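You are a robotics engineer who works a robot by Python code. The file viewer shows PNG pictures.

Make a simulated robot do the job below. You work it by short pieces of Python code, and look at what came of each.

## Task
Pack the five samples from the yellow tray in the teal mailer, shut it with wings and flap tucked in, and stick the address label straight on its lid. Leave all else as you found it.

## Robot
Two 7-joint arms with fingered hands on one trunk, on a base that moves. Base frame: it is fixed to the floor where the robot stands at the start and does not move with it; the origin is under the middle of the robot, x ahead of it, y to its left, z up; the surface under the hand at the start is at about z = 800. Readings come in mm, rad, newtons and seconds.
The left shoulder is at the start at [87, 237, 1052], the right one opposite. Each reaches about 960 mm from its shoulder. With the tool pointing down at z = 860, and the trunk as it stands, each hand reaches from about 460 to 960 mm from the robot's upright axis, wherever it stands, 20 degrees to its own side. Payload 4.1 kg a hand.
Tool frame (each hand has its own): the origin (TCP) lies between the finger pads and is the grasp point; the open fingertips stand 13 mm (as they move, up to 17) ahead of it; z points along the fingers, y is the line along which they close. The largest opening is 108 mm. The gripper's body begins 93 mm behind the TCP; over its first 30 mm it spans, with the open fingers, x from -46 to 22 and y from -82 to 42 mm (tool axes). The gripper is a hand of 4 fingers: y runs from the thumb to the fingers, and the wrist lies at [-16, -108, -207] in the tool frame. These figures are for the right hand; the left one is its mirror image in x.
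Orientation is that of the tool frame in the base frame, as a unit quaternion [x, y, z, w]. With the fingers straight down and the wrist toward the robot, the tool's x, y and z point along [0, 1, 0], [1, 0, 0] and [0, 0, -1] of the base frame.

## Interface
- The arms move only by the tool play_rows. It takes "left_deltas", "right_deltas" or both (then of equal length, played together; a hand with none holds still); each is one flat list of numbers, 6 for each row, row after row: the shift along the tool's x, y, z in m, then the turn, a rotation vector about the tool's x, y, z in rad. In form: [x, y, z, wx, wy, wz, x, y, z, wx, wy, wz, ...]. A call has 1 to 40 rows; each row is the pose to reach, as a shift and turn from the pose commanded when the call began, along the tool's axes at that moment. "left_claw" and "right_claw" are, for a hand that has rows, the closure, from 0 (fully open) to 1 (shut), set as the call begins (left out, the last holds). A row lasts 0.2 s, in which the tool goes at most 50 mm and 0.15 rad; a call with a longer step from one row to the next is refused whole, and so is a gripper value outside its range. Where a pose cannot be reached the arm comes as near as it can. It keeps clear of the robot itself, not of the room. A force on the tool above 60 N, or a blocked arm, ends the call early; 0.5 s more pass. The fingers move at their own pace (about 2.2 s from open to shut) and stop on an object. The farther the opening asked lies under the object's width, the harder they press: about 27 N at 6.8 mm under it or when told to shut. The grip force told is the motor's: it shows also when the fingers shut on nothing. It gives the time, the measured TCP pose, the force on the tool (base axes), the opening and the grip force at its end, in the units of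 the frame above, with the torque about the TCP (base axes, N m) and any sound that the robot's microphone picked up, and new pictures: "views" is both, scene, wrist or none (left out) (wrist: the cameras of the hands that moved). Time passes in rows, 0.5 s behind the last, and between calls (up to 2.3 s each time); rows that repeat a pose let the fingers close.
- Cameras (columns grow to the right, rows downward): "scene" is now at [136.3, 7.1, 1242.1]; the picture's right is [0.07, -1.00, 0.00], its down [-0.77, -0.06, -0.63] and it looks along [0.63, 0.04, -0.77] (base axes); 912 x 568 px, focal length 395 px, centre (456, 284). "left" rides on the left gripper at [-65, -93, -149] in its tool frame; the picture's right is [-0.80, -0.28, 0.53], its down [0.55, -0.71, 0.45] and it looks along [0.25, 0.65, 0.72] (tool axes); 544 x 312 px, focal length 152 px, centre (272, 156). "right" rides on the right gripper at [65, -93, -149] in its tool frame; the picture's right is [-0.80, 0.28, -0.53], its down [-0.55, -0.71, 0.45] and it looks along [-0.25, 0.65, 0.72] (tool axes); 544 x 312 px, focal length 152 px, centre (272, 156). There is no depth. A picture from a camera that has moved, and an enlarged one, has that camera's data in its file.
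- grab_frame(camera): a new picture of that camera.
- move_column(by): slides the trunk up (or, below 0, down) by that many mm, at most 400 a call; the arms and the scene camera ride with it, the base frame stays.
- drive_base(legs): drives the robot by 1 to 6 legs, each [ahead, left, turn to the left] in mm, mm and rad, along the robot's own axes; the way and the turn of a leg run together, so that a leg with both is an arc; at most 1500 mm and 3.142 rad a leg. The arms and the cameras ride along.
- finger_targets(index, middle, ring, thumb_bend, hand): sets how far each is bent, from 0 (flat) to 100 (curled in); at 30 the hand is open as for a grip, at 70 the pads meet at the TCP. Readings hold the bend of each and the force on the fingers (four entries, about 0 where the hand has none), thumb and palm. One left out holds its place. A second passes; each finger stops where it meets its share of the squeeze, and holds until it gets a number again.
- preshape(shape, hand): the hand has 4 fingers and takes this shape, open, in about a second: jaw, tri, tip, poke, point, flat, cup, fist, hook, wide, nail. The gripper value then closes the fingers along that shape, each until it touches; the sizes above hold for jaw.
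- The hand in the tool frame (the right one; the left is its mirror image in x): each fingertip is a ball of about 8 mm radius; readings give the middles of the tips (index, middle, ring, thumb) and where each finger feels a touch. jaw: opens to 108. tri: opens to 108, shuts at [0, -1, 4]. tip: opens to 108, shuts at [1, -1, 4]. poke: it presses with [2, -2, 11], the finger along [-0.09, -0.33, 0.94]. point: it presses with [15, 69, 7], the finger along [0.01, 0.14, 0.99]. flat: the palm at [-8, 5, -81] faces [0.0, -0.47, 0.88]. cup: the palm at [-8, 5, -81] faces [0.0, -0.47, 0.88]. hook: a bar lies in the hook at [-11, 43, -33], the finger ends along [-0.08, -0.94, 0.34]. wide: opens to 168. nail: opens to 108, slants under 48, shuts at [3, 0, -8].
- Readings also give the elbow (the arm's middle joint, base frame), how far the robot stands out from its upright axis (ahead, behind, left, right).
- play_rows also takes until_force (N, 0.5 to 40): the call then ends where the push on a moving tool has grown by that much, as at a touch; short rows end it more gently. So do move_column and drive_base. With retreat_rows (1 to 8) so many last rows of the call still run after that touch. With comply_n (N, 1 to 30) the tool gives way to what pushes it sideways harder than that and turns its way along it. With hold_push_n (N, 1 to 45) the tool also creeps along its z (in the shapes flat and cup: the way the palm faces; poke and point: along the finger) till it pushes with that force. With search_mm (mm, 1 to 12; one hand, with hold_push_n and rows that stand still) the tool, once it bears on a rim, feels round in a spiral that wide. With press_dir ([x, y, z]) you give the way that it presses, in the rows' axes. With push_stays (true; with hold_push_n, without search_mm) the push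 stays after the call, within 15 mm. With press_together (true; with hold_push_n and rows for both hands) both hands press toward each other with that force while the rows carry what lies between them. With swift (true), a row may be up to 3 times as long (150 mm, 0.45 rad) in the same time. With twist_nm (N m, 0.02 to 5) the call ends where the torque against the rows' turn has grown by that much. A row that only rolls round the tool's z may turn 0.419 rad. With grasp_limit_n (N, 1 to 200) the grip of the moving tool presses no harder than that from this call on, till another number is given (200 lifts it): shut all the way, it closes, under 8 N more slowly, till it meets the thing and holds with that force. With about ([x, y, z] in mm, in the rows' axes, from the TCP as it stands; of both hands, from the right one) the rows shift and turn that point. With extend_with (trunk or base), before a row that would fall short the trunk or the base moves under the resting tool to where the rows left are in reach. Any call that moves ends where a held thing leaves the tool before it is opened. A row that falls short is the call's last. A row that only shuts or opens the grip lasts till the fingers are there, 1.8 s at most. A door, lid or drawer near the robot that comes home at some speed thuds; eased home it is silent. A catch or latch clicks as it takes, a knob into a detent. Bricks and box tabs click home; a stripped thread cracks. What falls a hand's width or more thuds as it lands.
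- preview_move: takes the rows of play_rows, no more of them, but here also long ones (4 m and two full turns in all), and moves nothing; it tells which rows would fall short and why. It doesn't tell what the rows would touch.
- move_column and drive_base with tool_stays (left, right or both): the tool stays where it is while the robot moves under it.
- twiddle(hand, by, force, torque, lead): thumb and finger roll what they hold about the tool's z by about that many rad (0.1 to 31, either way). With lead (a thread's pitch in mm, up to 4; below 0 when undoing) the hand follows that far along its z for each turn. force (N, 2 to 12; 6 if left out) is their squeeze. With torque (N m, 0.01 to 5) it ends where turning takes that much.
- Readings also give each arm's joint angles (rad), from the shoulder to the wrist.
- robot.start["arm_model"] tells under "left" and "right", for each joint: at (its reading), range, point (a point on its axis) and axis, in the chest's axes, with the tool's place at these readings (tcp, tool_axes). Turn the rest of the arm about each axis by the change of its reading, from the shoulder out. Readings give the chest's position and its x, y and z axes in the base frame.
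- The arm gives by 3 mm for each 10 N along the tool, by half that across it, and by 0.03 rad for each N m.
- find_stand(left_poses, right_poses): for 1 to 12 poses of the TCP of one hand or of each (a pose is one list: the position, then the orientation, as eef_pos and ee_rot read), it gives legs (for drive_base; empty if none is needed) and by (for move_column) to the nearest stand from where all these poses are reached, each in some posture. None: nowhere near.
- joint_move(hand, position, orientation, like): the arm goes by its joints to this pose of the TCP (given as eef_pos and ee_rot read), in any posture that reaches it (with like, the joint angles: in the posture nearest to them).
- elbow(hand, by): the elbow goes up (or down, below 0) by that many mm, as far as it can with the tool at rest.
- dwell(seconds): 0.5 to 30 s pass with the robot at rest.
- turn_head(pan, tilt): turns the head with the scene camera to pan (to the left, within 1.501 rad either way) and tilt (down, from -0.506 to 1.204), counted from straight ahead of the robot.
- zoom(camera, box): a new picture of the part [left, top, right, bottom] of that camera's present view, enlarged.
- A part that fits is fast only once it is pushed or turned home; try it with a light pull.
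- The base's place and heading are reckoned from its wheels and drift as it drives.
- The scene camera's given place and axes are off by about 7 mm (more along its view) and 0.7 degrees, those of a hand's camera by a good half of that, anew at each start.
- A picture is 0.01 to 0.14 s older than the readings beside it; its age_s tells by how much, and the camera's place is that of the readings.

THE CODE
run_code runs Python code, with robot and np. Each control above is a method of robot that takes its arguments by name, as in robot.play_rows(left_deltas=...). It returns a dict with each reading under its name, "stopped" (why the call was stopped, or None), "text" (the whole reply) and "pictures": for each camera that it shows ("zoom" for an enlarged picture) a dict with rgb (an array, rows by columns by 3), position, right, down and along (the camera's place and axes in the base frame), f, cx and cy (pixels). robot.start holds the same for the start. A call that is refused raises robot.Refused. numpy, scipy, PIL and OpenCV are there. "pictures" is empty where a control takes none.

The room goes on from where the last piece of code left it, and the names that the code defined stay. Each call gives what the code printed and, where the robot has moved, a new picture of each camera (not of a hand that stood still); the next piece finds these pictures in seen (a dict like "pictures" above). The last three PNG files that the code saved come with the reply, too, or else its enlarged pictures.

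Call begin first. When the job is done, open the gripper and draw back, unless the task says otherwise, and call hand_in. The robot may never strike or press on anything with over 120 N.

Request:
begin()

```text
The code runs in /workdir/runs/start0.
t: 0.0
left_eef_pos: [553.6, 387.0, 1086.2]
left_ee_rot: [0.707, 0.707, 0.0, 0.0]
left_wrist_force: [-0.4, 0.4, 0.0]
left_ft_torque: [-0.01, -0.04, 0.01]
left_opening: 107.5
left_grip_force: 0.1
left_shape: jaw
left_bend: [30.0, 30.0, 30.0, 30.0]
left_finger forces: [0.0, 0.0, 0.0, 0.1, 0.0, 0.0]
left_fingertips: [[-8.6, 61.7, 4.3], [10.1, 61.5, 3.6], [27.8, 62.3, 0.0], [7.3, -60.2, 1.9]]
left_joint angles: [0.93, 1.382, -0.152, 2.147, 1.428, -1.787, 0.857]
left_elbow: [254.9, 583.8, 1068.9]
right_eef_pos: [523.1, -82.6, 1006.0]
right_ee_rot: [0.707, 0.707, 0.0, 0.0]
right_wrist_force: [-0.5, 0.1, 0.1]
right_ft_torque: [0.04, 0.05, -0.02]
right_opening: 107.8
right_grip_force: 0.0
right_shape: jaw
right_bend: [30.0, 30.0, 30.0, 30.0]
right_finger forces: [0.1, 0.1, 0.1, 0.0, 0.0, 0.1]
right_fingertips: [[9.3, 60.6, 3.9], [-9.3, 61.6, 3.6], [-28.1, 61.8, -0.2], [-6.5, -60.7, 2.7]]
right_joint angles: [1.595, 0.948, -0.92, 2.033, -1.852, 1.752, -1.789]
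right_elbow: [411.8, -423.5, 1152.0]
trunk travel left (down, up): [-550.0, 390.0]
robot x, y, heading: [-1.2, 0.9, 0.001]
stands out: [635.0, 289.0, 665.0, 498.0]
chest position: [4.9, 0.7, 1043.9]
chest axes: [[1.0, 0.0, -0.0038], [0.0, 1.0, -0.001], [0.0038, 0.001, 1.0]]
head pan, tilt: [0.072, 0.88]
at 0 s; pictures: scene, right, left
```

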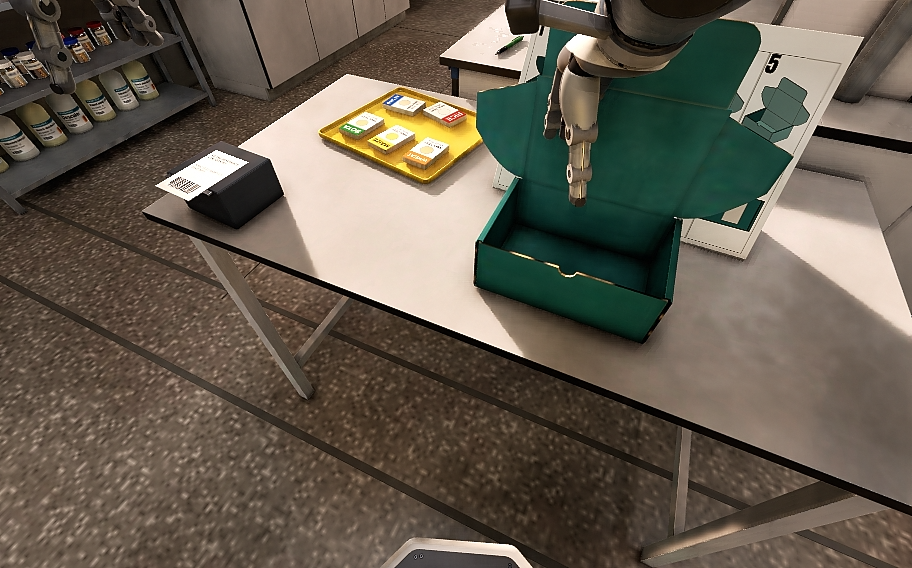

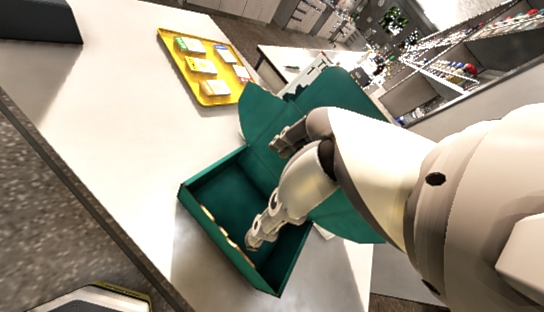

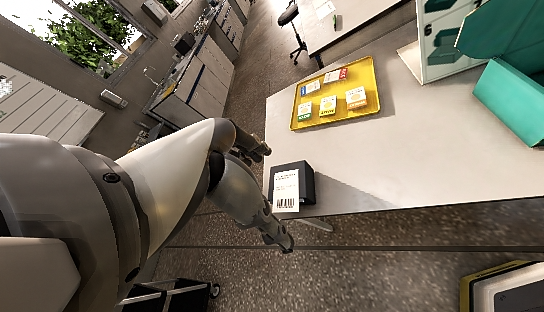

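```python
from PIL import Image
print(robot.start.keys())
def save(p,name):
    Image.fromarray(p['rgb'].astype(np.uint8)).save(name)
r=robot.zoom(camera='scene',box=[440,0,900,360]); save(r['pictures']['zoom'],'z1.png')
print({k:v for k,v in r['pictures']['zoom'].items() if k!='rgb'}, r['pictures']['zoom']['rgb'].shape)
r=robot.zoom(camera='scene',box=[300,70,500,200]); save(r['pictures']['zoom'],'z2.png')
r=robot.zoom(camera='scene',box=[130,120,310,240]); save(r['pictures']['zoom'],'z3.png')
print(robot.start['arm_model'])
```

```text
dict_keys(['stopped', 'text', 't', 'left_eef_pos', 'left_ee_rot', 'left_wrist_force', 'left_ft_torque', 'left_opening', 'left_grip_force', 'left_shape', 'left_bend', 'left_finger forces', 'left_fingertips', 'left_joint angles', 'left_elbow', 'right_eef_pos', 'right_ee_rot', 'right_wrist_force', 'right_ft_torque', 'right_opening', 'right_grip_force', 'right_shape', 'right_bend', 'right_finger forces', 'right_fingertips', 'right_joint angles', 'right_elbow', 'trunk travel left (down, up)', 'robot x, y, heading', 'stands out', 'chest position', 'chest axes', 'head pan, tilt', 'pictures', 'arm_model'])
{'position': array([ 136.3,    7.1, 1242.1]), 'right': array([ 7.120e-02, -9.975e-01,  8.000e-04]), 'down': array([-0.7708, -0.0555, -0.6347]), 'along': array([ 0.6331,  0.0446, -0.7728]), 'f': 623.5, 'cx': 192.5, 'cy': 448.1, 'age_s': 0.044} (568, 912, 3)
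{'left': {'at': [0.92956, 1.3816, -0.15132, 2.14675, 1.42785, -1.78739, 0.85643], 'range': [[-1.15192, 2.96706], [-0.40143, 2.56563], [-2.56563, 2.56563], [0.03491, 2.51327], [-2.86234, 2.86234], [-2.00713, 2.00713], [-3.00197, 3.00197]], 'point': [[66.1, 164.6, 0.7], [83.5, 235.6, 9.2], [126.7, 342.0, 8.6], [249.6, 581.5, 28.1], [311.4, 523.2, 98.3], [435.5, 400.0, 253.5], [468.8, 400.1, 209.8]], 'axis': [[0.0011, -0.955, -0.2965], [0.5953, -0.2376, 0.7676], [-0.3766, -0.9263, 0.0053], [0.6119, -0.2531, -0.7493], [-0.3781, 0.7385, -0.5583], [-0.6004, -0.6546, -0.4593], [-0.6069, -0.001, 0.7948]], 'slides': [False, False, False, False, False, False, False], 'tcp': [545.0, 384.1, 47.2], 'tool_axes': [[0.0, 1.0, 0.0012], [1.0, 0.0, 0.0064], [0.0064, 0.0012, -1.0]]}, 'right': {'at': [1.59593, 0.94719, -0.91979, 2.03383, -1.85162, 1.75301, -1.78826], 'range': [[-1.15192, 2.96706], [-0.40143, 2.56563], [-2.56563, 2.56563], [0.03491, 2.51327], [-2.86234, 2.86234], [-2.00713, 2.00713], [-3.00197, 3.00197]], 'point': [[66.1, -166.7, 0.4], [87.7, -233.8, 21.7], [179.2, -299.3, 44.6], [407.4, -427.3, 110.9], [442.5, -330.8, 151.1], [405.0, -101.2, 173.9], [438.4, -101.2, 130.2]], 'axis': [[-0.0011, -0.9556, 0.2945], [0.0287, -0.2944, -0.9552], [0.7968, -0.5703, 0.1997], [-0.3885, -0.2305, 0.8921], [0.0581, 0.9602, 0.2734], [-0.7759, 0.2157, -0.5929], [0.6073, 0.0007, -0.7945]], 'slides': [False, False, False, False, False, False, False], 'tcp': [514.6, -84.8, -32.3], 'tool_axes': [[-0.0005, 1.0, 0.0006], [1.0, 0.0005, 0.0069], [0.0069, 0.0006, -1.0]]}}
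at 0 s; pictures: z1.png, z2.png, z3.png
```

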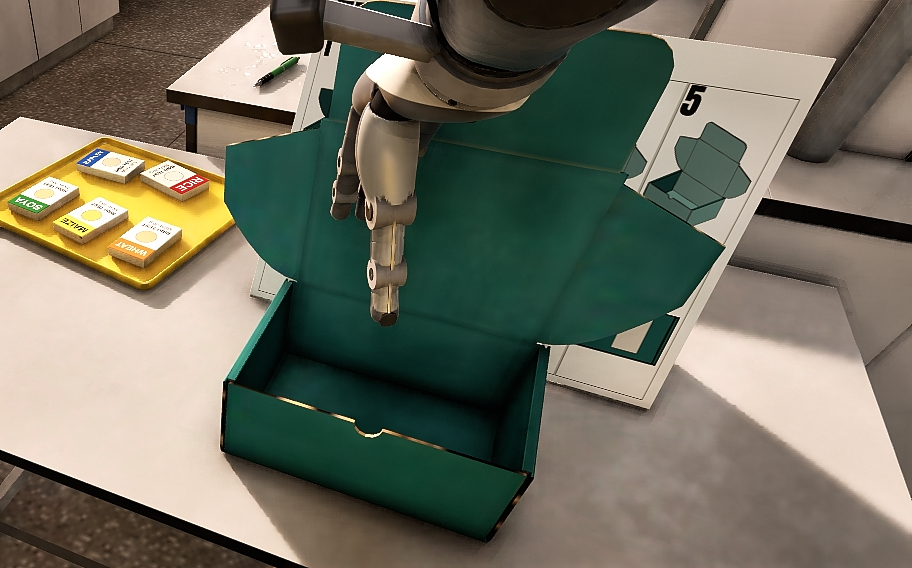

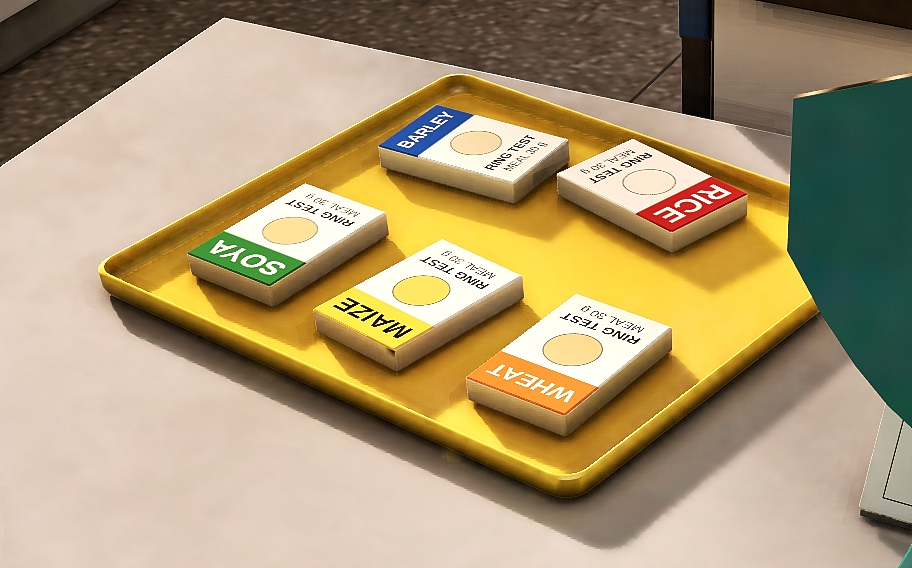

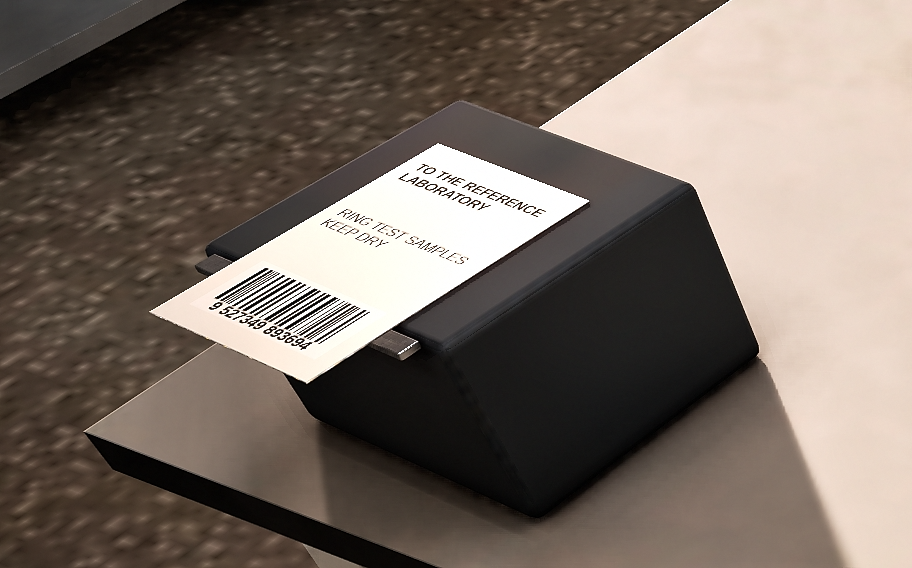

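```python
from scipy.spatial.transform import Rotation as Rot
np.set_printoptions(precision=1,suppress=True,linewidth=160)
def ray(p,u,v):
    d=np.array(p['along'])+np.array(p['right'])*(u-p['cx'])/p['f']+np.array(p['down'])*(v-p['cy'])/p['f']
    return np.array(p['position'],float),d/np.linalg.norm(d)
def onz(p,u,v,z):
    o,d=ray(p,u,v); return o+d*(z-o[2])/d[2]
def proj(p,X):
    d=np.array(X,float)-p['position']; a=d@p['along']
    return np.array([p['cx']+p['f']*(d@p['right'])/a,p['cy']+p['f']*(d@p['down'])/a])
def tri(*obs):
    A=np.zeros((3,3));b=np.zeros(3);rs=[]
    for p,u,v in obs:
        o,d=ray(p,u,v);M=np.eye(3)-np.outer(d,d);A+=M;b+=M@o;rs.append((o,M))
    X=np.linalg.solve(A,b)
    return X,[round(float(np.linalg.norm(M@(X-o))),1) for o,M in rs]
S0=robot.start['pictures']['scene'];R0=robot.start['pictures']['right'];L0=robot.start['pictures']['left']
for n,uv in dict(tFL=(143,211),tF2=(880,487),tBL=(347,74),tBR=(866,180),bFL=(475,286),bFR=(645,343),card=(745,259),cardL=(493,187),trayFL=(320,134),trayFR=(425,184),dispFR=(238,229),dispBR=(284,196)).items():
    print(n,onz(S0,*uv,800))
print(tri((S0,475,243),(R0,180,186)))
print(tri((S0,670,303),(R0,279,295)))
print(tri((S0,518,178),(R0,247,145),(L0,493,58)))
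print(tri((S0,156,186),(L0,272,212)))
print(tri((S0,188,201),(L0,299,211)))
print(tri((S0,217,150),(L0,274,172)))
print(tri((S0,248,162),(L0,298,169)))
print(tri((S0,347,74),(L0,267,98)))
```

```text
tFL [620.8 576.3 800. ]
tF2 [ 262.6 -417.3  800. ]
tBL [1174.2  361.4  800. ]
tBR [ 801.2 -705.9  800. ]
bFL [496.7   5.  800. ]
bFR [ 417.8 -217.6  800. ]
card [ 579.5 -404.4  800. ]
cardL [730.3 -18.1 800. ]
trayFL [884.9 346.8 800. ]
trayFR [730.2 105.9 800. ]
dispFR [588.8 396.  800. ]
dispBR [677.7 350.7 800. ]
(array([512.5,  11. , 871.7]), [2.7, 2.7])
(array([ 432.3, -225.1,  867.5]), [0.3, 0.3])
(array([660.4, -50.1, 877.5]), [5.7, 4.8, 4.0])
(array([622.7, 516.1, 855.2]), [4.2, 4.2])
(array([586.4, 440.9, 859.9]), [5.6, 5.6])
(array([734.3, 468.4, 854.2]), [5.8, 5.8])
(array([692. , 392.6, 861.1]), [4.9, 4.9])
(array([1234.2,  377.3,  782.2]), [7.9, 7.9])
at 0 s; pictures: none, as the robot has not moved
```

```python
r=robot.zoom(camera='left',box=[380,0,544,160]); save(r['pictures']['zoom'],'z1.png')
r=robot.zoom(camera='right',box=[160,40,420,310]); save(r['pictures']['zoom'],'z2.png')
r=robot.zoom(camera='scene',box=[660,20,880,280]); save(r['pictures']['zoom'],'z3.png')
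```

```text
at 0 s; pictures: z1.png, z2.png, z3.png
```

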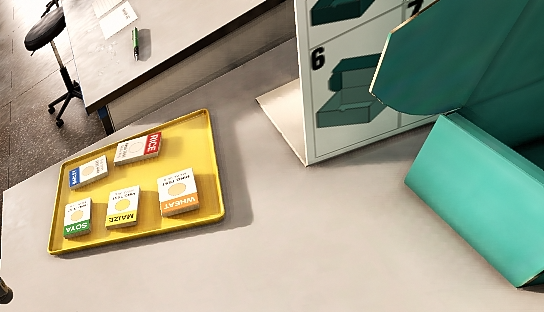

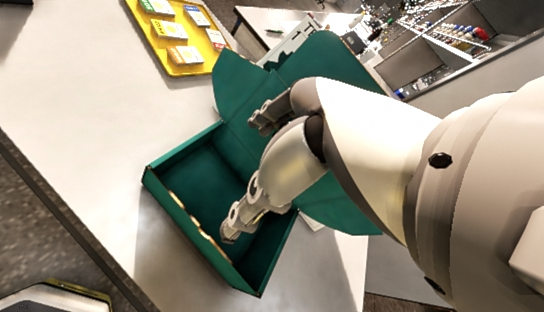

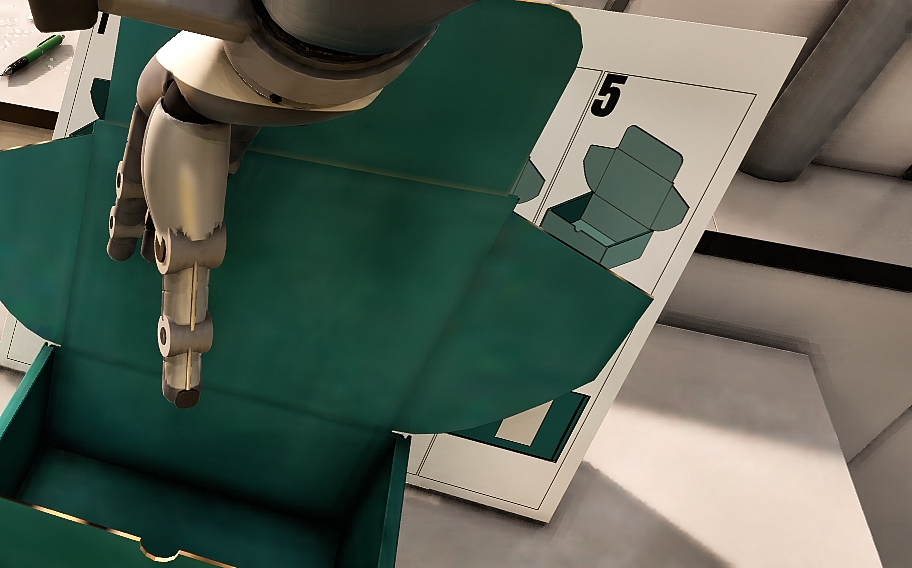

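```python
last=robot.start
def upd(r):
    global last
    if 'left_eef_pos' in r: last=r
    return r
def pose(h): return np.array(last[h+'_eef_pos'],float),Rot.from_quat(last[h+'_ee_rot'])
def interp(p0,R0,wps,step,astep):
    out=[];p,R=p0,R0
    for q,Q in wps:
        q=p if q is None else np.array(q,float); Q=R if Q is None else Q
        rv=(R.inv()*Q).as_rotvec()
        n=max(1,int(np.ceil(max(np.linalg.norm(q-p)/step,np.linalg.norm(rv)/astep))))
        for i in range(1,n+1): out.append((p+(q-p)*i/n,R*Rot.from_rotvec(rv*i/n)))
        p,R=q,Q
    return out
def deltas(p0,R0,poses):
    d=[]
    for p,R in poses: d+=list(R0.inv().apply(p-p0)/1000)+list((R0.inv()*R).as_rotvec())
    return [float(x) for x in d]
def brief(r,hs=('left','right')):
    print('t',r.get('t'),'stopped',r['stopped'])
    for h in hs:
        print(' ',h,'pos',r[h+'_eef_pos'],'F',r[h+'_wrist_force'],'open',r[h+'_opening'],'grip',r[h+'_grip_force'],'ff',r[h+'_finger forces'])
    known=('left_','right_','t:','trunk travel','robot x','stands out','chest ','head pan')
    for l in r['text'].split('\n'):
        if l.strip() and not l.startswith(known): print('  #',l)
def move(left=None,right=None,step=30,astep=0.11,hold=0,quiet=False,**kw):
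    P={}
    for h,w in (('left',left),('right',right)):
        if w is not None: P[h]=interp(*pose(h),w,step,astep)
    n=max(len(v) for v in P.values())+hold
    for h in P: P[h]=P[h]+[P[h][-1]]*(n-len(P[h]))
    i=0
    while i<n:
        a={h+'_deltas':deltas(*pose(h),P[h][i:i+40]) for h in P}
        r=upd(robot.play_rows(**a,**kw)); i+=40
        if r['stopped']: break
    if not quiet: brief(r,list(P))
    return r
def prev(left=None,right=None):
    a={}
    for h,w in (('left',left),('right',right)):
        if w is not None: a[h+'_deltas']=deltas(*pose(h),[(np.array(p,float),R) for p,R in w])
    r=robot.preview_move(**a); print(r['text']); return r
DOWN=Rot.from_quat([0.70711,0.70711,0,0])
def Rz(a): return Rot.from_rotvec([0,0,a])
w=[((480,-83,1090),DOWN),((400,-380,1120),Rz(-0.5)*DOWN)]
prev(right=w)
```

```text
every row is in reach
right fingertips at the last pose, as now bent (base frame): [[456.0, -402.0, 1118.0], [448.0, -420.0, 1118.0], [439.0, -435.0, 1122.0], [341.0, -358.0, 1120.0]]
at 0 s; pictures: scene
```

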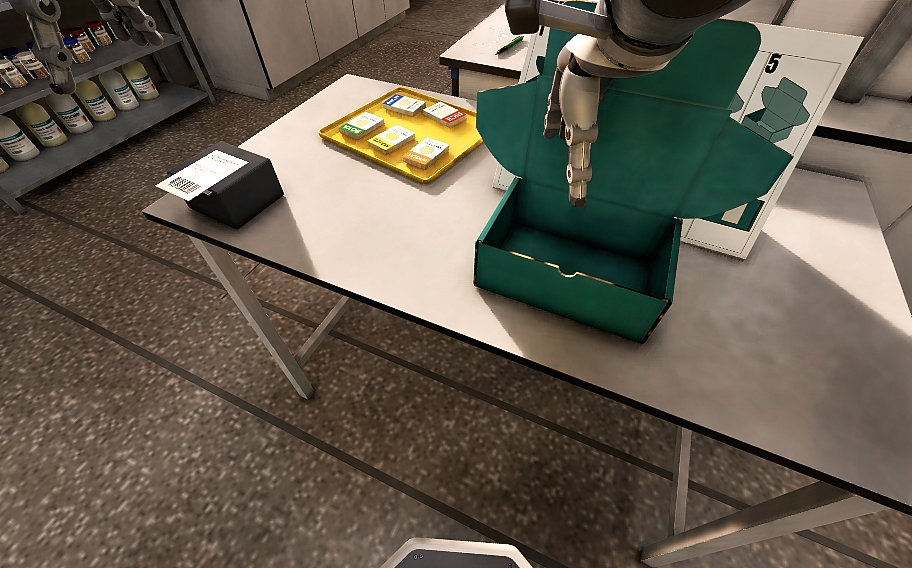

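```python
print(tri((S0,793,155),(R0,386,242)), tri((S0,477,92),(R0,249,82)))
w=[((460,-83,1120),DOWN),((370,-380,1150),Rz(-0.5)*DOWN)]
r=move(right=w)
```

```text
(array([ 558.4, -345. ,  992.6]), [2.5, 2.5]) (array([704. ,  20.3, 984.2]), [3.7, 3.7])
t 4.3 stopped None
  right pos [365.3, -382.7, 1152.8] F [0.2, 0.4, 0.7] open 107.8 grip 0.0 ff [0.0, 0.0, 0.1, 0.1, 0.0, 0.0]
  # right joints allow a turn about the tool's z of: [0.175, -0.698]
at 4 s; pictures: scene, right
```

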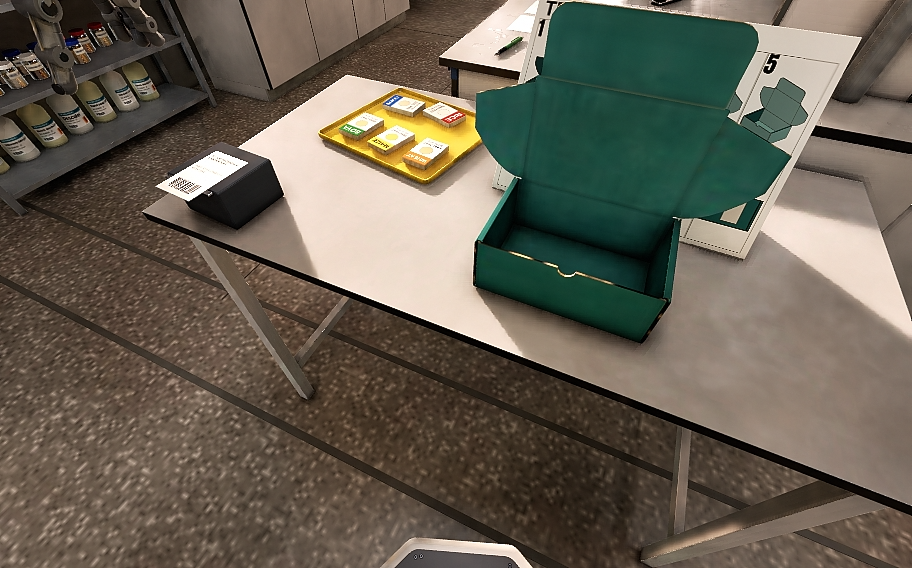

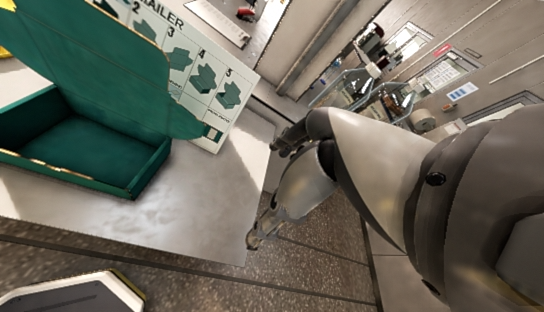

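```python
r=robot.zoom(camera='scene',box=[440,0,900,360]); Z1=r['pictures']['zoom']; save(Z1,'z1.png')
r=robot.zoom(camera='right',box=[90,0,280,170]); save(r['pictures']['zoom'],'z2.png')
S1=seen['scene'];R1=seen['right']
print(last['text'])
```

```text
t: 4.3
left_eef_pos: [553.3, 385.4, 1085.8]
left_ee_rot: [0.707, 0.707, 0.0, 0.0]
left_wrist_force: [0.2, -0.7, 0.2]
left_ft_torque: [0.01, -0.01, 0.03]
left_opening: 107.5
left_grip_force: 0.1
left_shape: jaw
left_bend: [30.0, 30.0, 30.0, 30.0]
left_finger forces: [0.0, 0.0, 0.0, 0.1, 0.0, 0.0]
left_fingertips: [[-8.6, 61.7, 4.3], [10.1, 61.5, 3.6], [27.8, 62.3, 0.0], [7.3, -60.2, 1.9]]
left_joint angles: [0.93, 1.379, -0.155, 2.143, 1.426, -1.787, 0.855]
left_elbow: [252.4, 579.2, 1065.8]
right_eef_pos: [365.3, -382.7, 1152.8]
right_ee_rot: [0.86, 0.511, 0.001, -0.001]
right_wrist_force: [0.2, 0.4, 0.7]
right_ft_torque: [0.0, 0.05, 0.02]
right_opening: 107.8
right_grip_force: 0.0
right_shape: jaw
right_bend: [30.0, 30.0, 30.0, 30.0]
right_finger forces: [0.0, 0.0, 0.1, 0.1, 0.0, 0.0]
right_fingertips: [[9.3, 60.6, 3.9], [-9.3, 61.6, 3.6], [-28.1, 61.8, -0.2], [-6.5, -60.7, 2.7]]
right_joint angles: [1.861, 1.894, -0.939, 2.1, -1.414, 1.895, -2.04]
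right_elbow: [100.6, -592.0, 1204.8]
right joints allow a turn about the tool's z of: [0.175, -0.698]
trunk travel left (down, up): [-550.0, 390.0]
robot x, y, heading: [-1.2, 0.9, 0.001]
stands out: [635.0, 289.0, 663.0, 670.0]
chest position: [2.5, -0.6, 1043.8]
chest axes: [[1.0, -0.0001, -0.0026], [0.0001, 1.0, 0.0], [0.0026, 0.0, 1.0]]
head pan, tilt: [0.072, 0.88]
at 4 s; pictures: z1.png, z2.png
```

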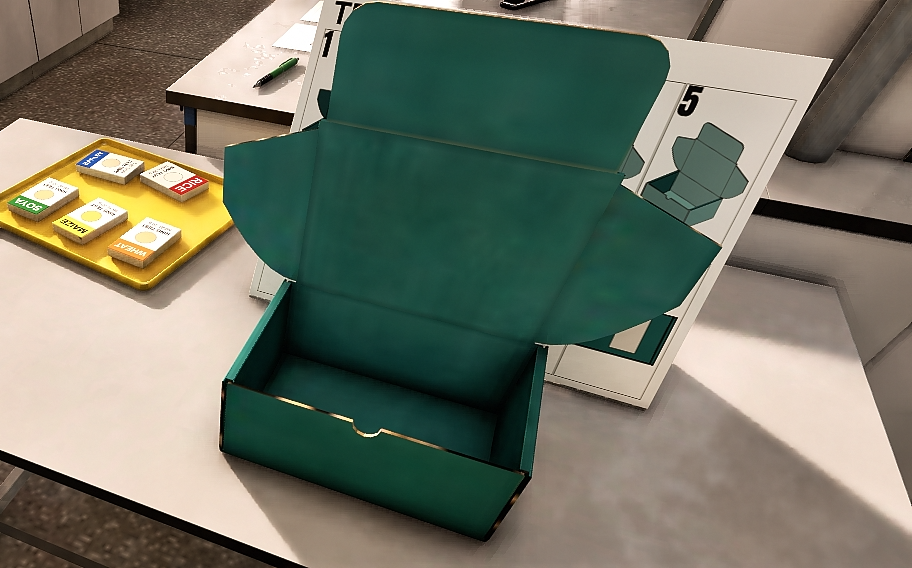

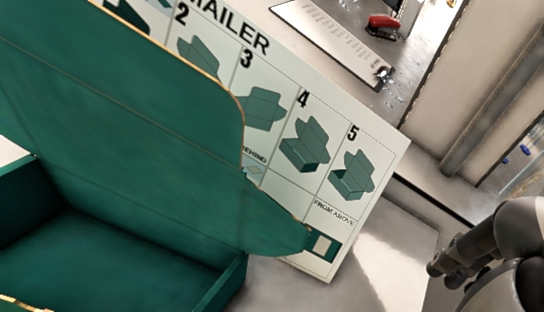

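```python
r=upd(robot.drive_base(legs=[[68,188,0],[0,0,-0.345]])); brief(r); print(r['robot x, y, heading'])
r=upd(robot.turn_head(pan=0.0,tilt=0.75))
```

```text
t 7.1 stopped None
  left pos [720.1, 364.5, 1084.8] F [0.6, -0.3, 0.8] open 107.5 grip 0.1 ff [0.0, 0.0, 0.1, 0.0, 0.1, 0.1]
  right pos [285.9, -293.3, 1152.2] F [0.5, 0.0, 0.1] open 107.8 grip 0.0 ff [0.0, 0.0, 0.1, 0.0, 0.0, 0.0]
[67.9, 189.5, -0.352]
at 8 s; pictures: scene, right, left
```

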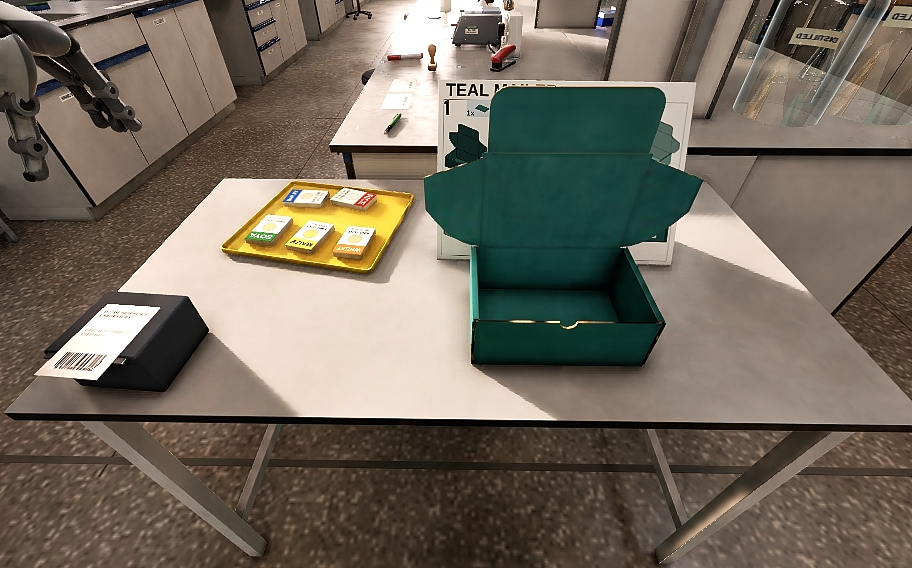

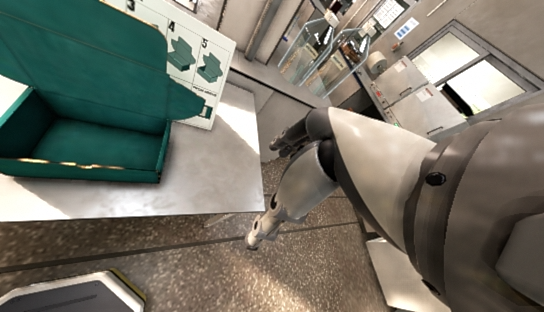

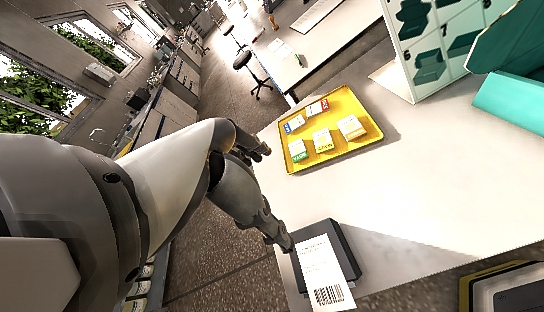

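```python
S2=seen['scene'];L2=seen['left'];R2=seen['right']
def zoom(cam,box,name):
    r=robot.zoom(camera=cam,box=[int(b) for b in box]); p=r['pictures']['zoom']; save(p,name); return p
ZT=zoom('scene',[215,160,425,290],'z1.png')
ZB=zoom('scene',[410,70,720,380],'z2.png')
ZC=zoom('left',[370,0,544,110],'z3.png')
```

```text
at 8 s; pictures: z1.png, z2.png, z3.png
```

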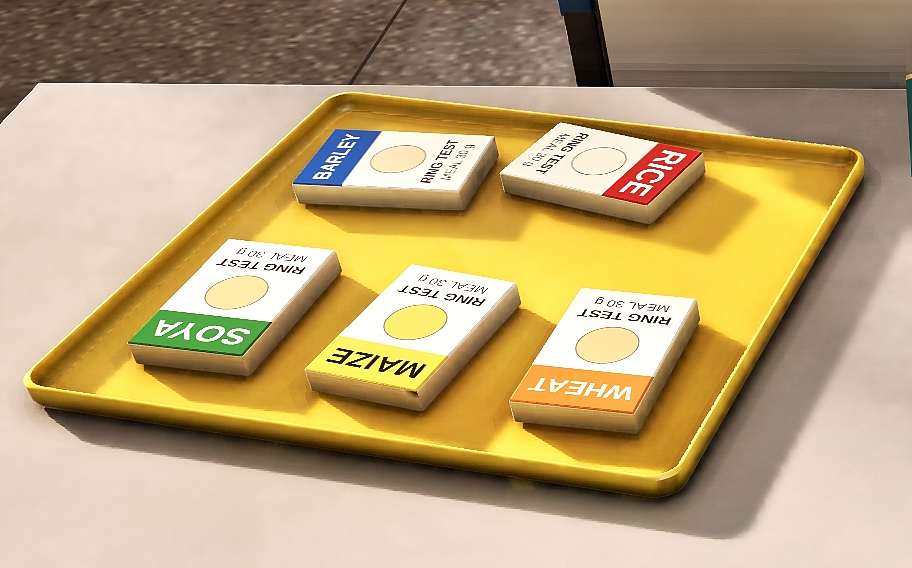

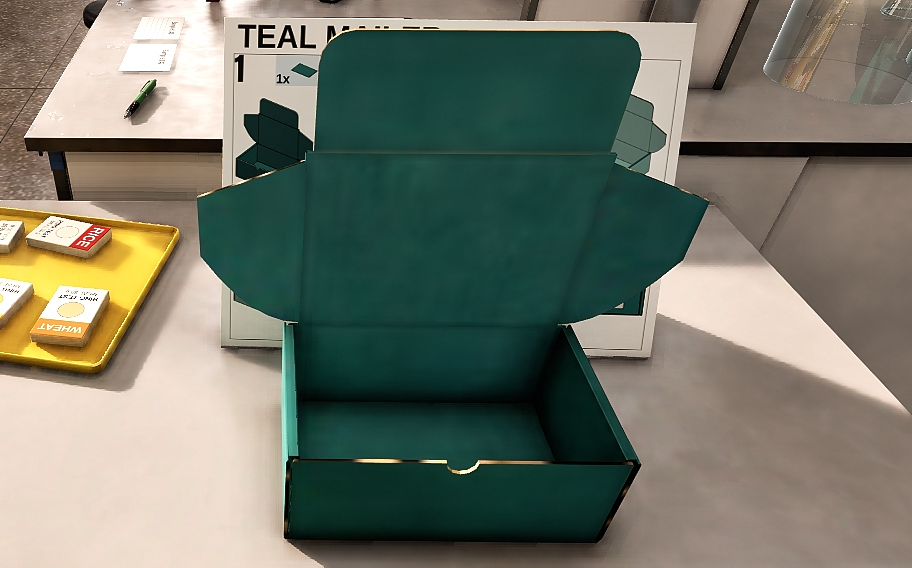

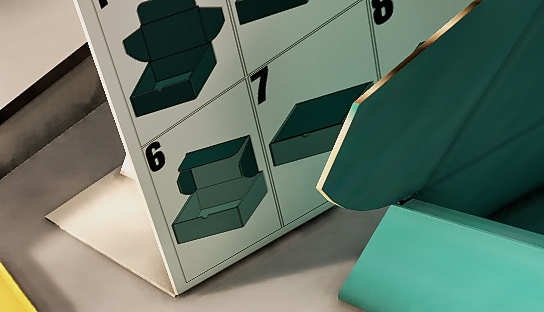

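```python
TH=-0.349
RT=Rz(TH)
def T(X): return RT.inv().apply(X)   # base->table
def B(X): return RT.apply(np.array(X,float))   # table->base
samp=dict(BARLEY=[(335,129),(496,137),(460,191),(293,183)],RICE=[(561,122),(704,152),(648,205),(500,173)],
 SOYA=[(229,239),(336,251),(243,356),(128,343)],MAIZE=[(412,264),(516,284),(417,392),(305,369)],WHEAT=[(582,288),(696,299),(633,414),(510,401)])
for z in (818,):
  for n,c in samp.items():
    P=np.array([T(onz(ZT,u,v,z)) for u,v in c]); e=np.roll(P,-1,0)-P
    print(n,P.mean(0),np.linalg.norm(e,axis=1),np.degrees(np.arctan2(e[:,1],e[:,0])))
for n,uv,z in [('bFL',(285,539),800),('bFR',(600,542),800),('tFL',(287,460),872),('tFR',(640,463),872),('tBL',(283,322),872),('tBR',(571,325),872),('inBL',(300,402),803),('inBR',(536,403),803),('cardL',(221,347),800),('cardR',(650,358),800)]:
    print(n,T(onz(ZB,*uv,z)))
for n,uv in [('FL',(5,412)),('FR',(900,425)),('BL',(223,179))]: print(n,T(onz(S2,*uv,800)))
# triangulate lid points between two scene views
for n,a,b in [('lidTL',(321,121),(307,152)),('lidTR',(626,174),(616,154)),('wL',(224,145),(197,196)),('wR',(722,246),(709,201)),('tFL',(224,381),(287,460)),('tFR',(531,475),(640,463)),('bFL',(221,449),(285,539)),('bFR',(487,541),(600,542)),('tBL',(287,280),(283,322)),('tBR',(548,346),(571,325))]:
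    X,e=tri((Z1,*a),(ZB,*b)); print(n,T(X),e)
print(T(pose('left')[0]),T(pose('right')[0]),T(S2['position']))
```

```text
BARLEY [878.5 524.1 818. ] [82.7 50.5 82.  51.1] [-95.  174.3  85.4  -4.9]
RICE [876.6 422.7 818. ] [81.6 51.9 81.4 52.4] [-110.5  158.5   69.9  -21.3]
SOYA [763.8 562.1 818. ] [52.9 80.3 52.7 80.9] [-100.3  169.4   80.4  -10.4]
MAIZE [742.2 477.6 818. ] [52.6 80.5 53.1 80.9] [-106.9  163.7   73.5  -16.6]
WHEAT [726.3 391.8 818. ] [52.2 81.1 52.3 81.1] [-98.8 170.8  81.1  -9.2]
bFL [465.9 182.4 800. ]
bFR [464.9 -54.3 800. ]
tFL [481.4 182.6 872. ]
tFR [480.3 -64.2 872. ]
tBL [639.6 182.2 872. ]
tBR [637.1 -64.7 872. ]
inBL [612.1 165.7 803. ]
inBR [612.3 -46.  803. ]
cardL [692.8 240.3 800. ]
cardR [ 679.  -175.2  800. ]
FL [390.  766.8 800. ]
FR [ 380.5 -337.1  800. ]
BL [985.5 755.1 800. ]
lidTL [ 638.3  168.9 1025.4] [0.3, 0.3]
lidTR [ 639.2  -52.2 1025.7] [1.1, 1.1]
wL [633.7 249.2 993.3] [0.1, 0.1]
wR [ 635.1 -131.2  991.5] [1.2, 1.2]
tFL [482.9 182.5 870.4] [0.1, 0.1]
tFR [479.7 -63.4 873.8] [0.8, 0.8]
bFL [480.6 181.4 781.2] [1.1, 1.1]
bFR [477.5 -64.  783.7] [0.9, 0.9]
tBL [650.8 181.8 863.3] [0.1, 0.1]
tBR [635.7 -63.7 874.2] [0.8, 0.8]
[ 551.6  588.7 1084.9] [ 369.3 -178.1 1152. ] [ 142.5  201.8 1253.9]
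at 8 s; pictures: none, as the robot has not moved
```

```python
def RD(phi): return Rz(TH+np.radians(phi))*DOWN
w=[(B((600,430,1000)),RD(-45)),(B((600,420,850)),RD(-45))]
prev(left=w)
r=move(left=w)
r=move(left=[(B((600,420,780)),RD(-45))],step=4,until_force=3)
print(T(r['left_eef_pos']),r['left_fingertips'])
```

```text
every row is in reach
left fingertips at the last pose, as now bent (base frame): [[724.0, 130.0, 848.0], [742.0, 138.0, 848.0], [758.0, 145.0, 852.0], [687.0, 248.0, 849.0]]
t 11.8 stopped None
  left pos [708.0, 188.2, 850.2] F [-0.4, 0.5, 0.4] open 107.5 grip 0.0 ff [0.0, 0.0, 0.1, 0.1, 0.1, 0.0]
  # left joints allow a turn about the tool's z of: [3.491, -2.443]
t 14.7 stopped stopped in row 12 (left hand): the force on the tool changed by as much as was asked; the commanded pose now lies on the row's line, as far along as the tool got
  left pos [706.1, 188.6, 812.0] F [0.3, 0.6, 0.8] open 107.6 grip 0.0 ff [0.0, 0.0, 0.1, 0.0, 0.0, 0.1]
  # left joints allow a turn about the tool's z of: [3.491, -2.443]
  # stopped in row 12 (left hand): the force on the tool changed by as much as was asked; the commanded pose now lies on the row's line, as far along as the tool got
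[599.  418.7 812. ] [[-8.6, 61.7, 4.3], [10.1, 61.5, 3.6], [27.8, 62.3, 0.0], [7.3, -60.2, 1.9]]
at 15 s; pictures: scene, left
```

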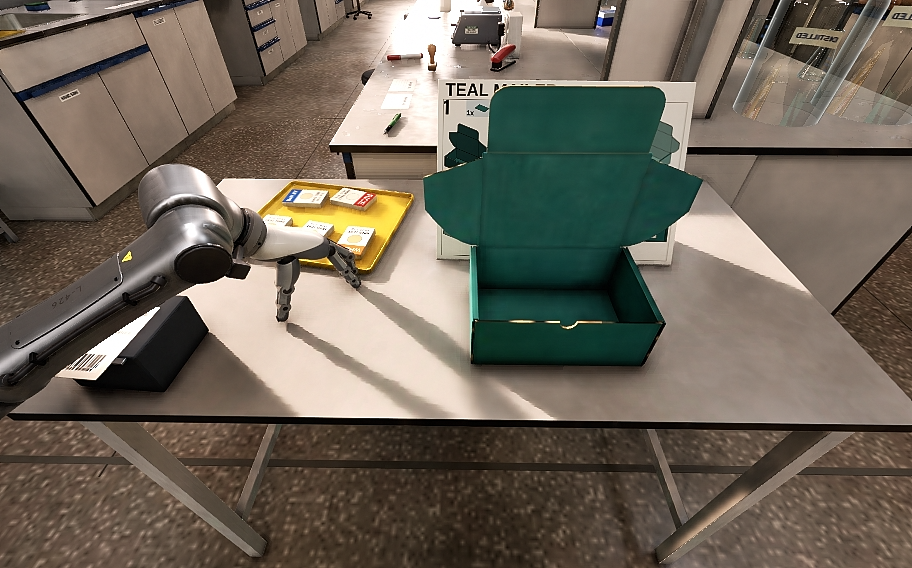

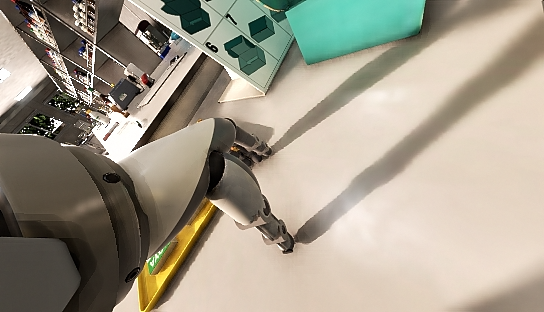

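```python
def tips(h):
    p,R=pose(h); return p+R.apply(np.array(last[h+'_fingertips']))
Zt=zoom('scene',[250,230,400,330],'z1.png'); TIP0=tips('left')
print([proj(Zt,x) for x in TIP0])
r=move(left=[(B((600,420,950)),RD(-45)),(B((500,620,1100)),RD(0))])
CAL=[]
def snap():
    CAL.append(robot.grab_frame(camera='scene')['pictures']['scene'])
for pan,tilt in [(0,0.75),(0.45,0.75),(-0.45,0.75),(0,1.1),(0.0,0.45),(0.6,1.05),(-0.6,1.05)]:
    upd(robot.turn_head(pan=pan,tilt=tilt)); upd(robot.dwell(seconds=0.5)); snap()
upd(robot.move_column(by=100))
for pan,tilt in [(0.4,0.9),(-0.4,0.9),(0,0.8)]:
    upd(robot.turn_head(pan=pan,tilt=tilt)); upd(robot.dwell(seconds=0.5)); snap()
for c in CAL: print(c['position'],c['along'])
```

```text
[array([646.9, 265.2]), array([610.2, 234.3]), array([577.4, 196.9]), array([236.2, 441.9])]
t 18.0 stopped None
  left pos [683.3, 412.4, 1101.7] F [0.6, 0.0, -0.1] open 107.6 grip 0.1 ff [0.0, 0.0, 0.1, 0.0, 0.0, 0.1]
  # left joints allow a turn about the tool's z of: [1.92, -2.443]
[ 202.5  141.2 1253.8] [ 0.7 -0.2 -0.7]
[ 207.2  180.5 1253.8] [ 0.7  0.1 -0.7]
[ 181.2  107.7 1253.8] [ 0.5 -0.5 -0.7]
[ 181.6  148.6 1226.1] [ 0.4 -0.2 -0.9]
[ 212.3  137.7 1282.1] [ 0.8 -0.3 -0.4]
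[ 186.8  189.  1229.5] [ 0.5  0.1 -0.9]
[ 160.1  114.2 1229.5] [ 0.3 -0.4 -0.9]
[ 199.4  175.5 1341.1] [ 0.6  0.  -0.8]
[ 178.2  116.4 1341.1] [ 0.5 -0.4 -0.8]
[ 200.3  141.7 1349.6] [ 0.7 -0.2 -0.7]
at 39 s; pictures: scene, right, left, z1.png
```

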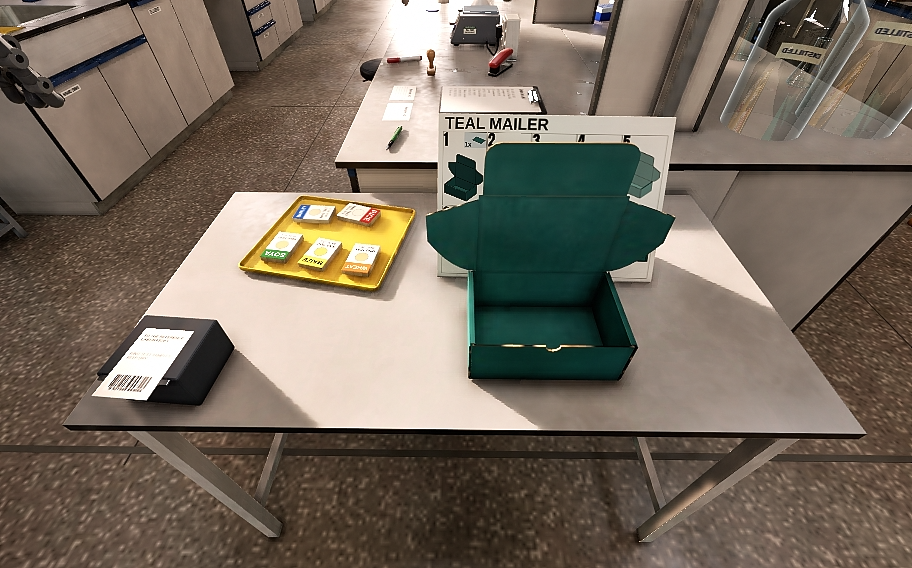

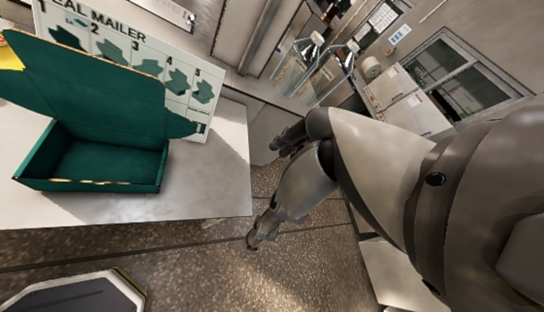

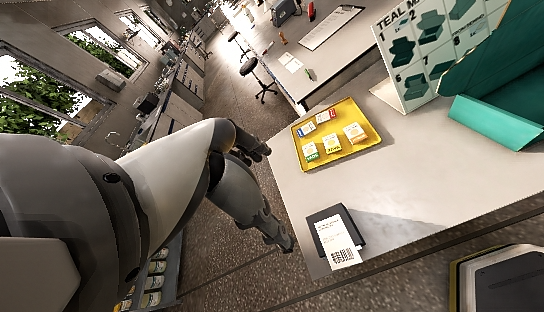

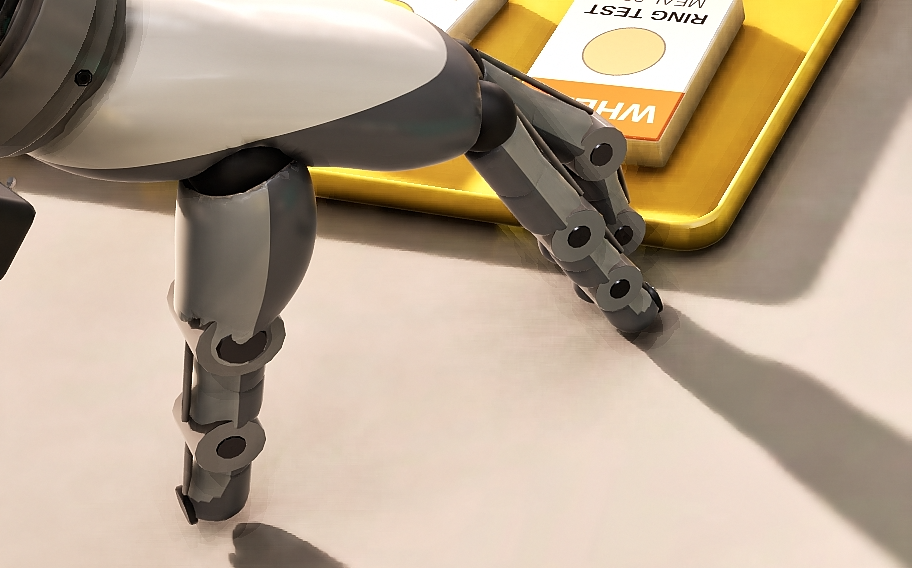

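```python
import cv2
from scipy.optimize import least_squares
def corr(p,e):
    M=np.array([p['right'],p['down'],p['along']],float).T
    U,_,Vt=np.linalg.svd(M); M=U@Vt
    M2=M@Rot.from_rotvec(e[:3]).as_matrix()
    q=dict(p); q['position']=np.array(p['position'],float)+M@e[3:6]
    q['right'],q['down'],q['along']=M2.T
    return q
sift=cv2.SIFT_create(4000)
def feats(p):
    g=cv2.cvtColor(p['rgb'].astype(np.uint8),cv2.COLOR_RGB2GRAY); k,d=sift.detectAndCompute(g,None)
    return np.array([x.pt for x in k])+0.25,d
FE=[feats(c) for c in CAL]
bf=cv2.BFMatcher()
def match(a,b):
    m=bf.knnMatch(a[1],b[1],k=2); g=[x for x,y in m if x.distance<0.65*y.distance]
    return a[0][[x.queryIdx for x in g]],b[0][[x.trainIdx for x in g]]
def rays(p,uv):
    d=p['along'][None]+p['right'][None]*((uv[:,:1]-p['cx'])/p['f'])+p['down'][None]*((uv[:,1:]-p['cy'])/p['f'])
    return d/np.linalg.norm(d,axis=1,keepdims=True)
PAIRS=[]
for i in range(len(CAL)):
    for j in range(i+1,len(CAL)):
        a,b=match(FE[i],FE[j])
        if len(a)>15: PAIRS.append((i,j,a,b))
def epi(p,q,a,b):
    da,db=rays(p,a),rays(q,b); t=q['position']-p['position']; t=t/np.linalg.norm(t)
    n=np.cross(t,da); m=np.cross(t,db)
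    return 395*np.sum(n*db,1)/np.sqrt((np.sum(n*n,1)+np.sum(m*m,1))/2+1e-6)
def res(e,usetips=0):
    C=[corr(c,e) for c in CAL]
    out=[epi(C[i],C[j],a,b) for i,j,a,b in PAIRS]
    return np.concatenate(out)
s=least_squares(res,np.zeros(6),loss='cauchy',f_scale=0.4,x_scale=[.01]*3+[5]*3)
print(len(s.fun),np.median(abs(res(np.zeros(6)))),np.median(abs(s.fun)),np.degrees(s.x[:3]).round(2).tolist(),s.x[3:])
ES=s.x; print([proj(corr(Zt,ES),x) for x in TIP0])
```

```text
9925 0.7790949503839677 0.06724550646315289 [0.73, 0.14, 0.15] [ 1.5 -4.6  1.6]
[array([634.5, 310.7]), array([597.8, 279.6]), array([564.9, 242. ]), array([220.9, 490.7])]
at 39 s; pictures: none, as the robot has not moved
```

```python
def C(p): return corr(p,ES)
_zoom=zoom
def zs(box,name='z1.png'): return C(_zoom('scene',box,name))
ZT2=zs([230,180,430,305],'z1.png'); ZB2=zs([410,130,690,390],'z2.png'); ZD2=zs([80,300,250,415],'z3.png')
ZTc,ZBc=C(ZT),C(ZB)
for z in (818,):
  for n,c in samp.items():
    P=np.array([T(onz(ZTc,u,v,z)) for u,v in c]); e=np.roll(P,-1,0)-P
    print(n,P.mean(0),np.linalg.norm(e,axis=1),np.degrees(np.arctan2(e[:,1],e[:,0])))
for n,uv,z in [('bFL',(285,539),800),('bFR',(600,542),800),('tFL',(287,460),880),('tFR',(640,463),880),('tBL',(283,322),880),('tBR',(571,325),880),('inBL',(300,402),803),('inBR',(536,403),803),('cardL',(221,347),800),('cardR',(650,358),800)]:
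    print(n,T(onz(ZBc,*uv,z)))
for n,a,b in [('lidTL',(321,121),(307,152)),('lidTR',(626,174),(616,154)),('wL',(224,145),(197,196)),('wR',(722,246),(709,201)),('tFL',(224,381),(287,460)),('tFR',(531,475),(640,463)),('bFL',(221,449),(285,539)),('bFR',(487,541),(600,542)),('tBL',(287,280),(283,322)),('tBR',(548,346),(571,325))]:
    X,e=tri((C(Z1),*a),(ZBc,*b)); print(n,T(X),e)
```

```text
BARLEY [910.  528.9 818. ] [85.2 53.  84.3 53.6] [-95.4 174.7  85.1  -4.4]
RICE [907.5 424.7 818. ] [84.3 54.2 84.  54.8] [-111.2  159.    69.3  -20.7]
SOYA [790.1 567.1 818. ] [54.4 83.5 54.  84.2] [-100.7  170.    80.1   -9.8]
MAIZE [767.2 480.5 818. ] [54.2 83.6 54.5 84. ] [-107.4  164.1   73.   -16.1]
WHEAT [750.3 392.7 818. ] [53.6 84.3 53.5 84.3] [-99.2 171.   80.8  -8.9]
bFL [480.6 179.6 800. ]
bFR [478.6 -60.4 800. ]
tFL [489.2 180.1 880. ]
tFR [487.2 -65.7 880. ]
tBL [649.5 179.  880. ]
tBR [646.  -68.2 880. ]
inBL [630.8 162.  803. ]
inBR [630.2 -53.7 803. ]
cardL [714.6 237.7 800. ]
cardR [ 698.6 -186.1  800. ]
lidTL [ 636.4  166.4 1037.8] [0.5, 0.5]
lidTR [ 635.8  -50.4 1037.9] [0.4, 0.4]
wL [ 632.   245.1 1006.7] [0.2, 0.2]
wR [ 630.9 -127.3 1004.5] [0.4, 0.4]
tFL [484.1 180.4 885.7] [0.0, 0.0]
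tFR [479.3 -59.4 889.1] [0.3, 0.3]
bFL [481.9 179.4 799.7] [0.9, 0.9]
bFR [477.4 -59.3 802.4] [0.4, 0.4]
tBL [648.1 179.1 880.8] [0.3, 0.3]
tBR [631.8 -60.5 891. ] [0.2, 0.2]
at 39 s; pictures: z1.png, z2.png, z3.png
```

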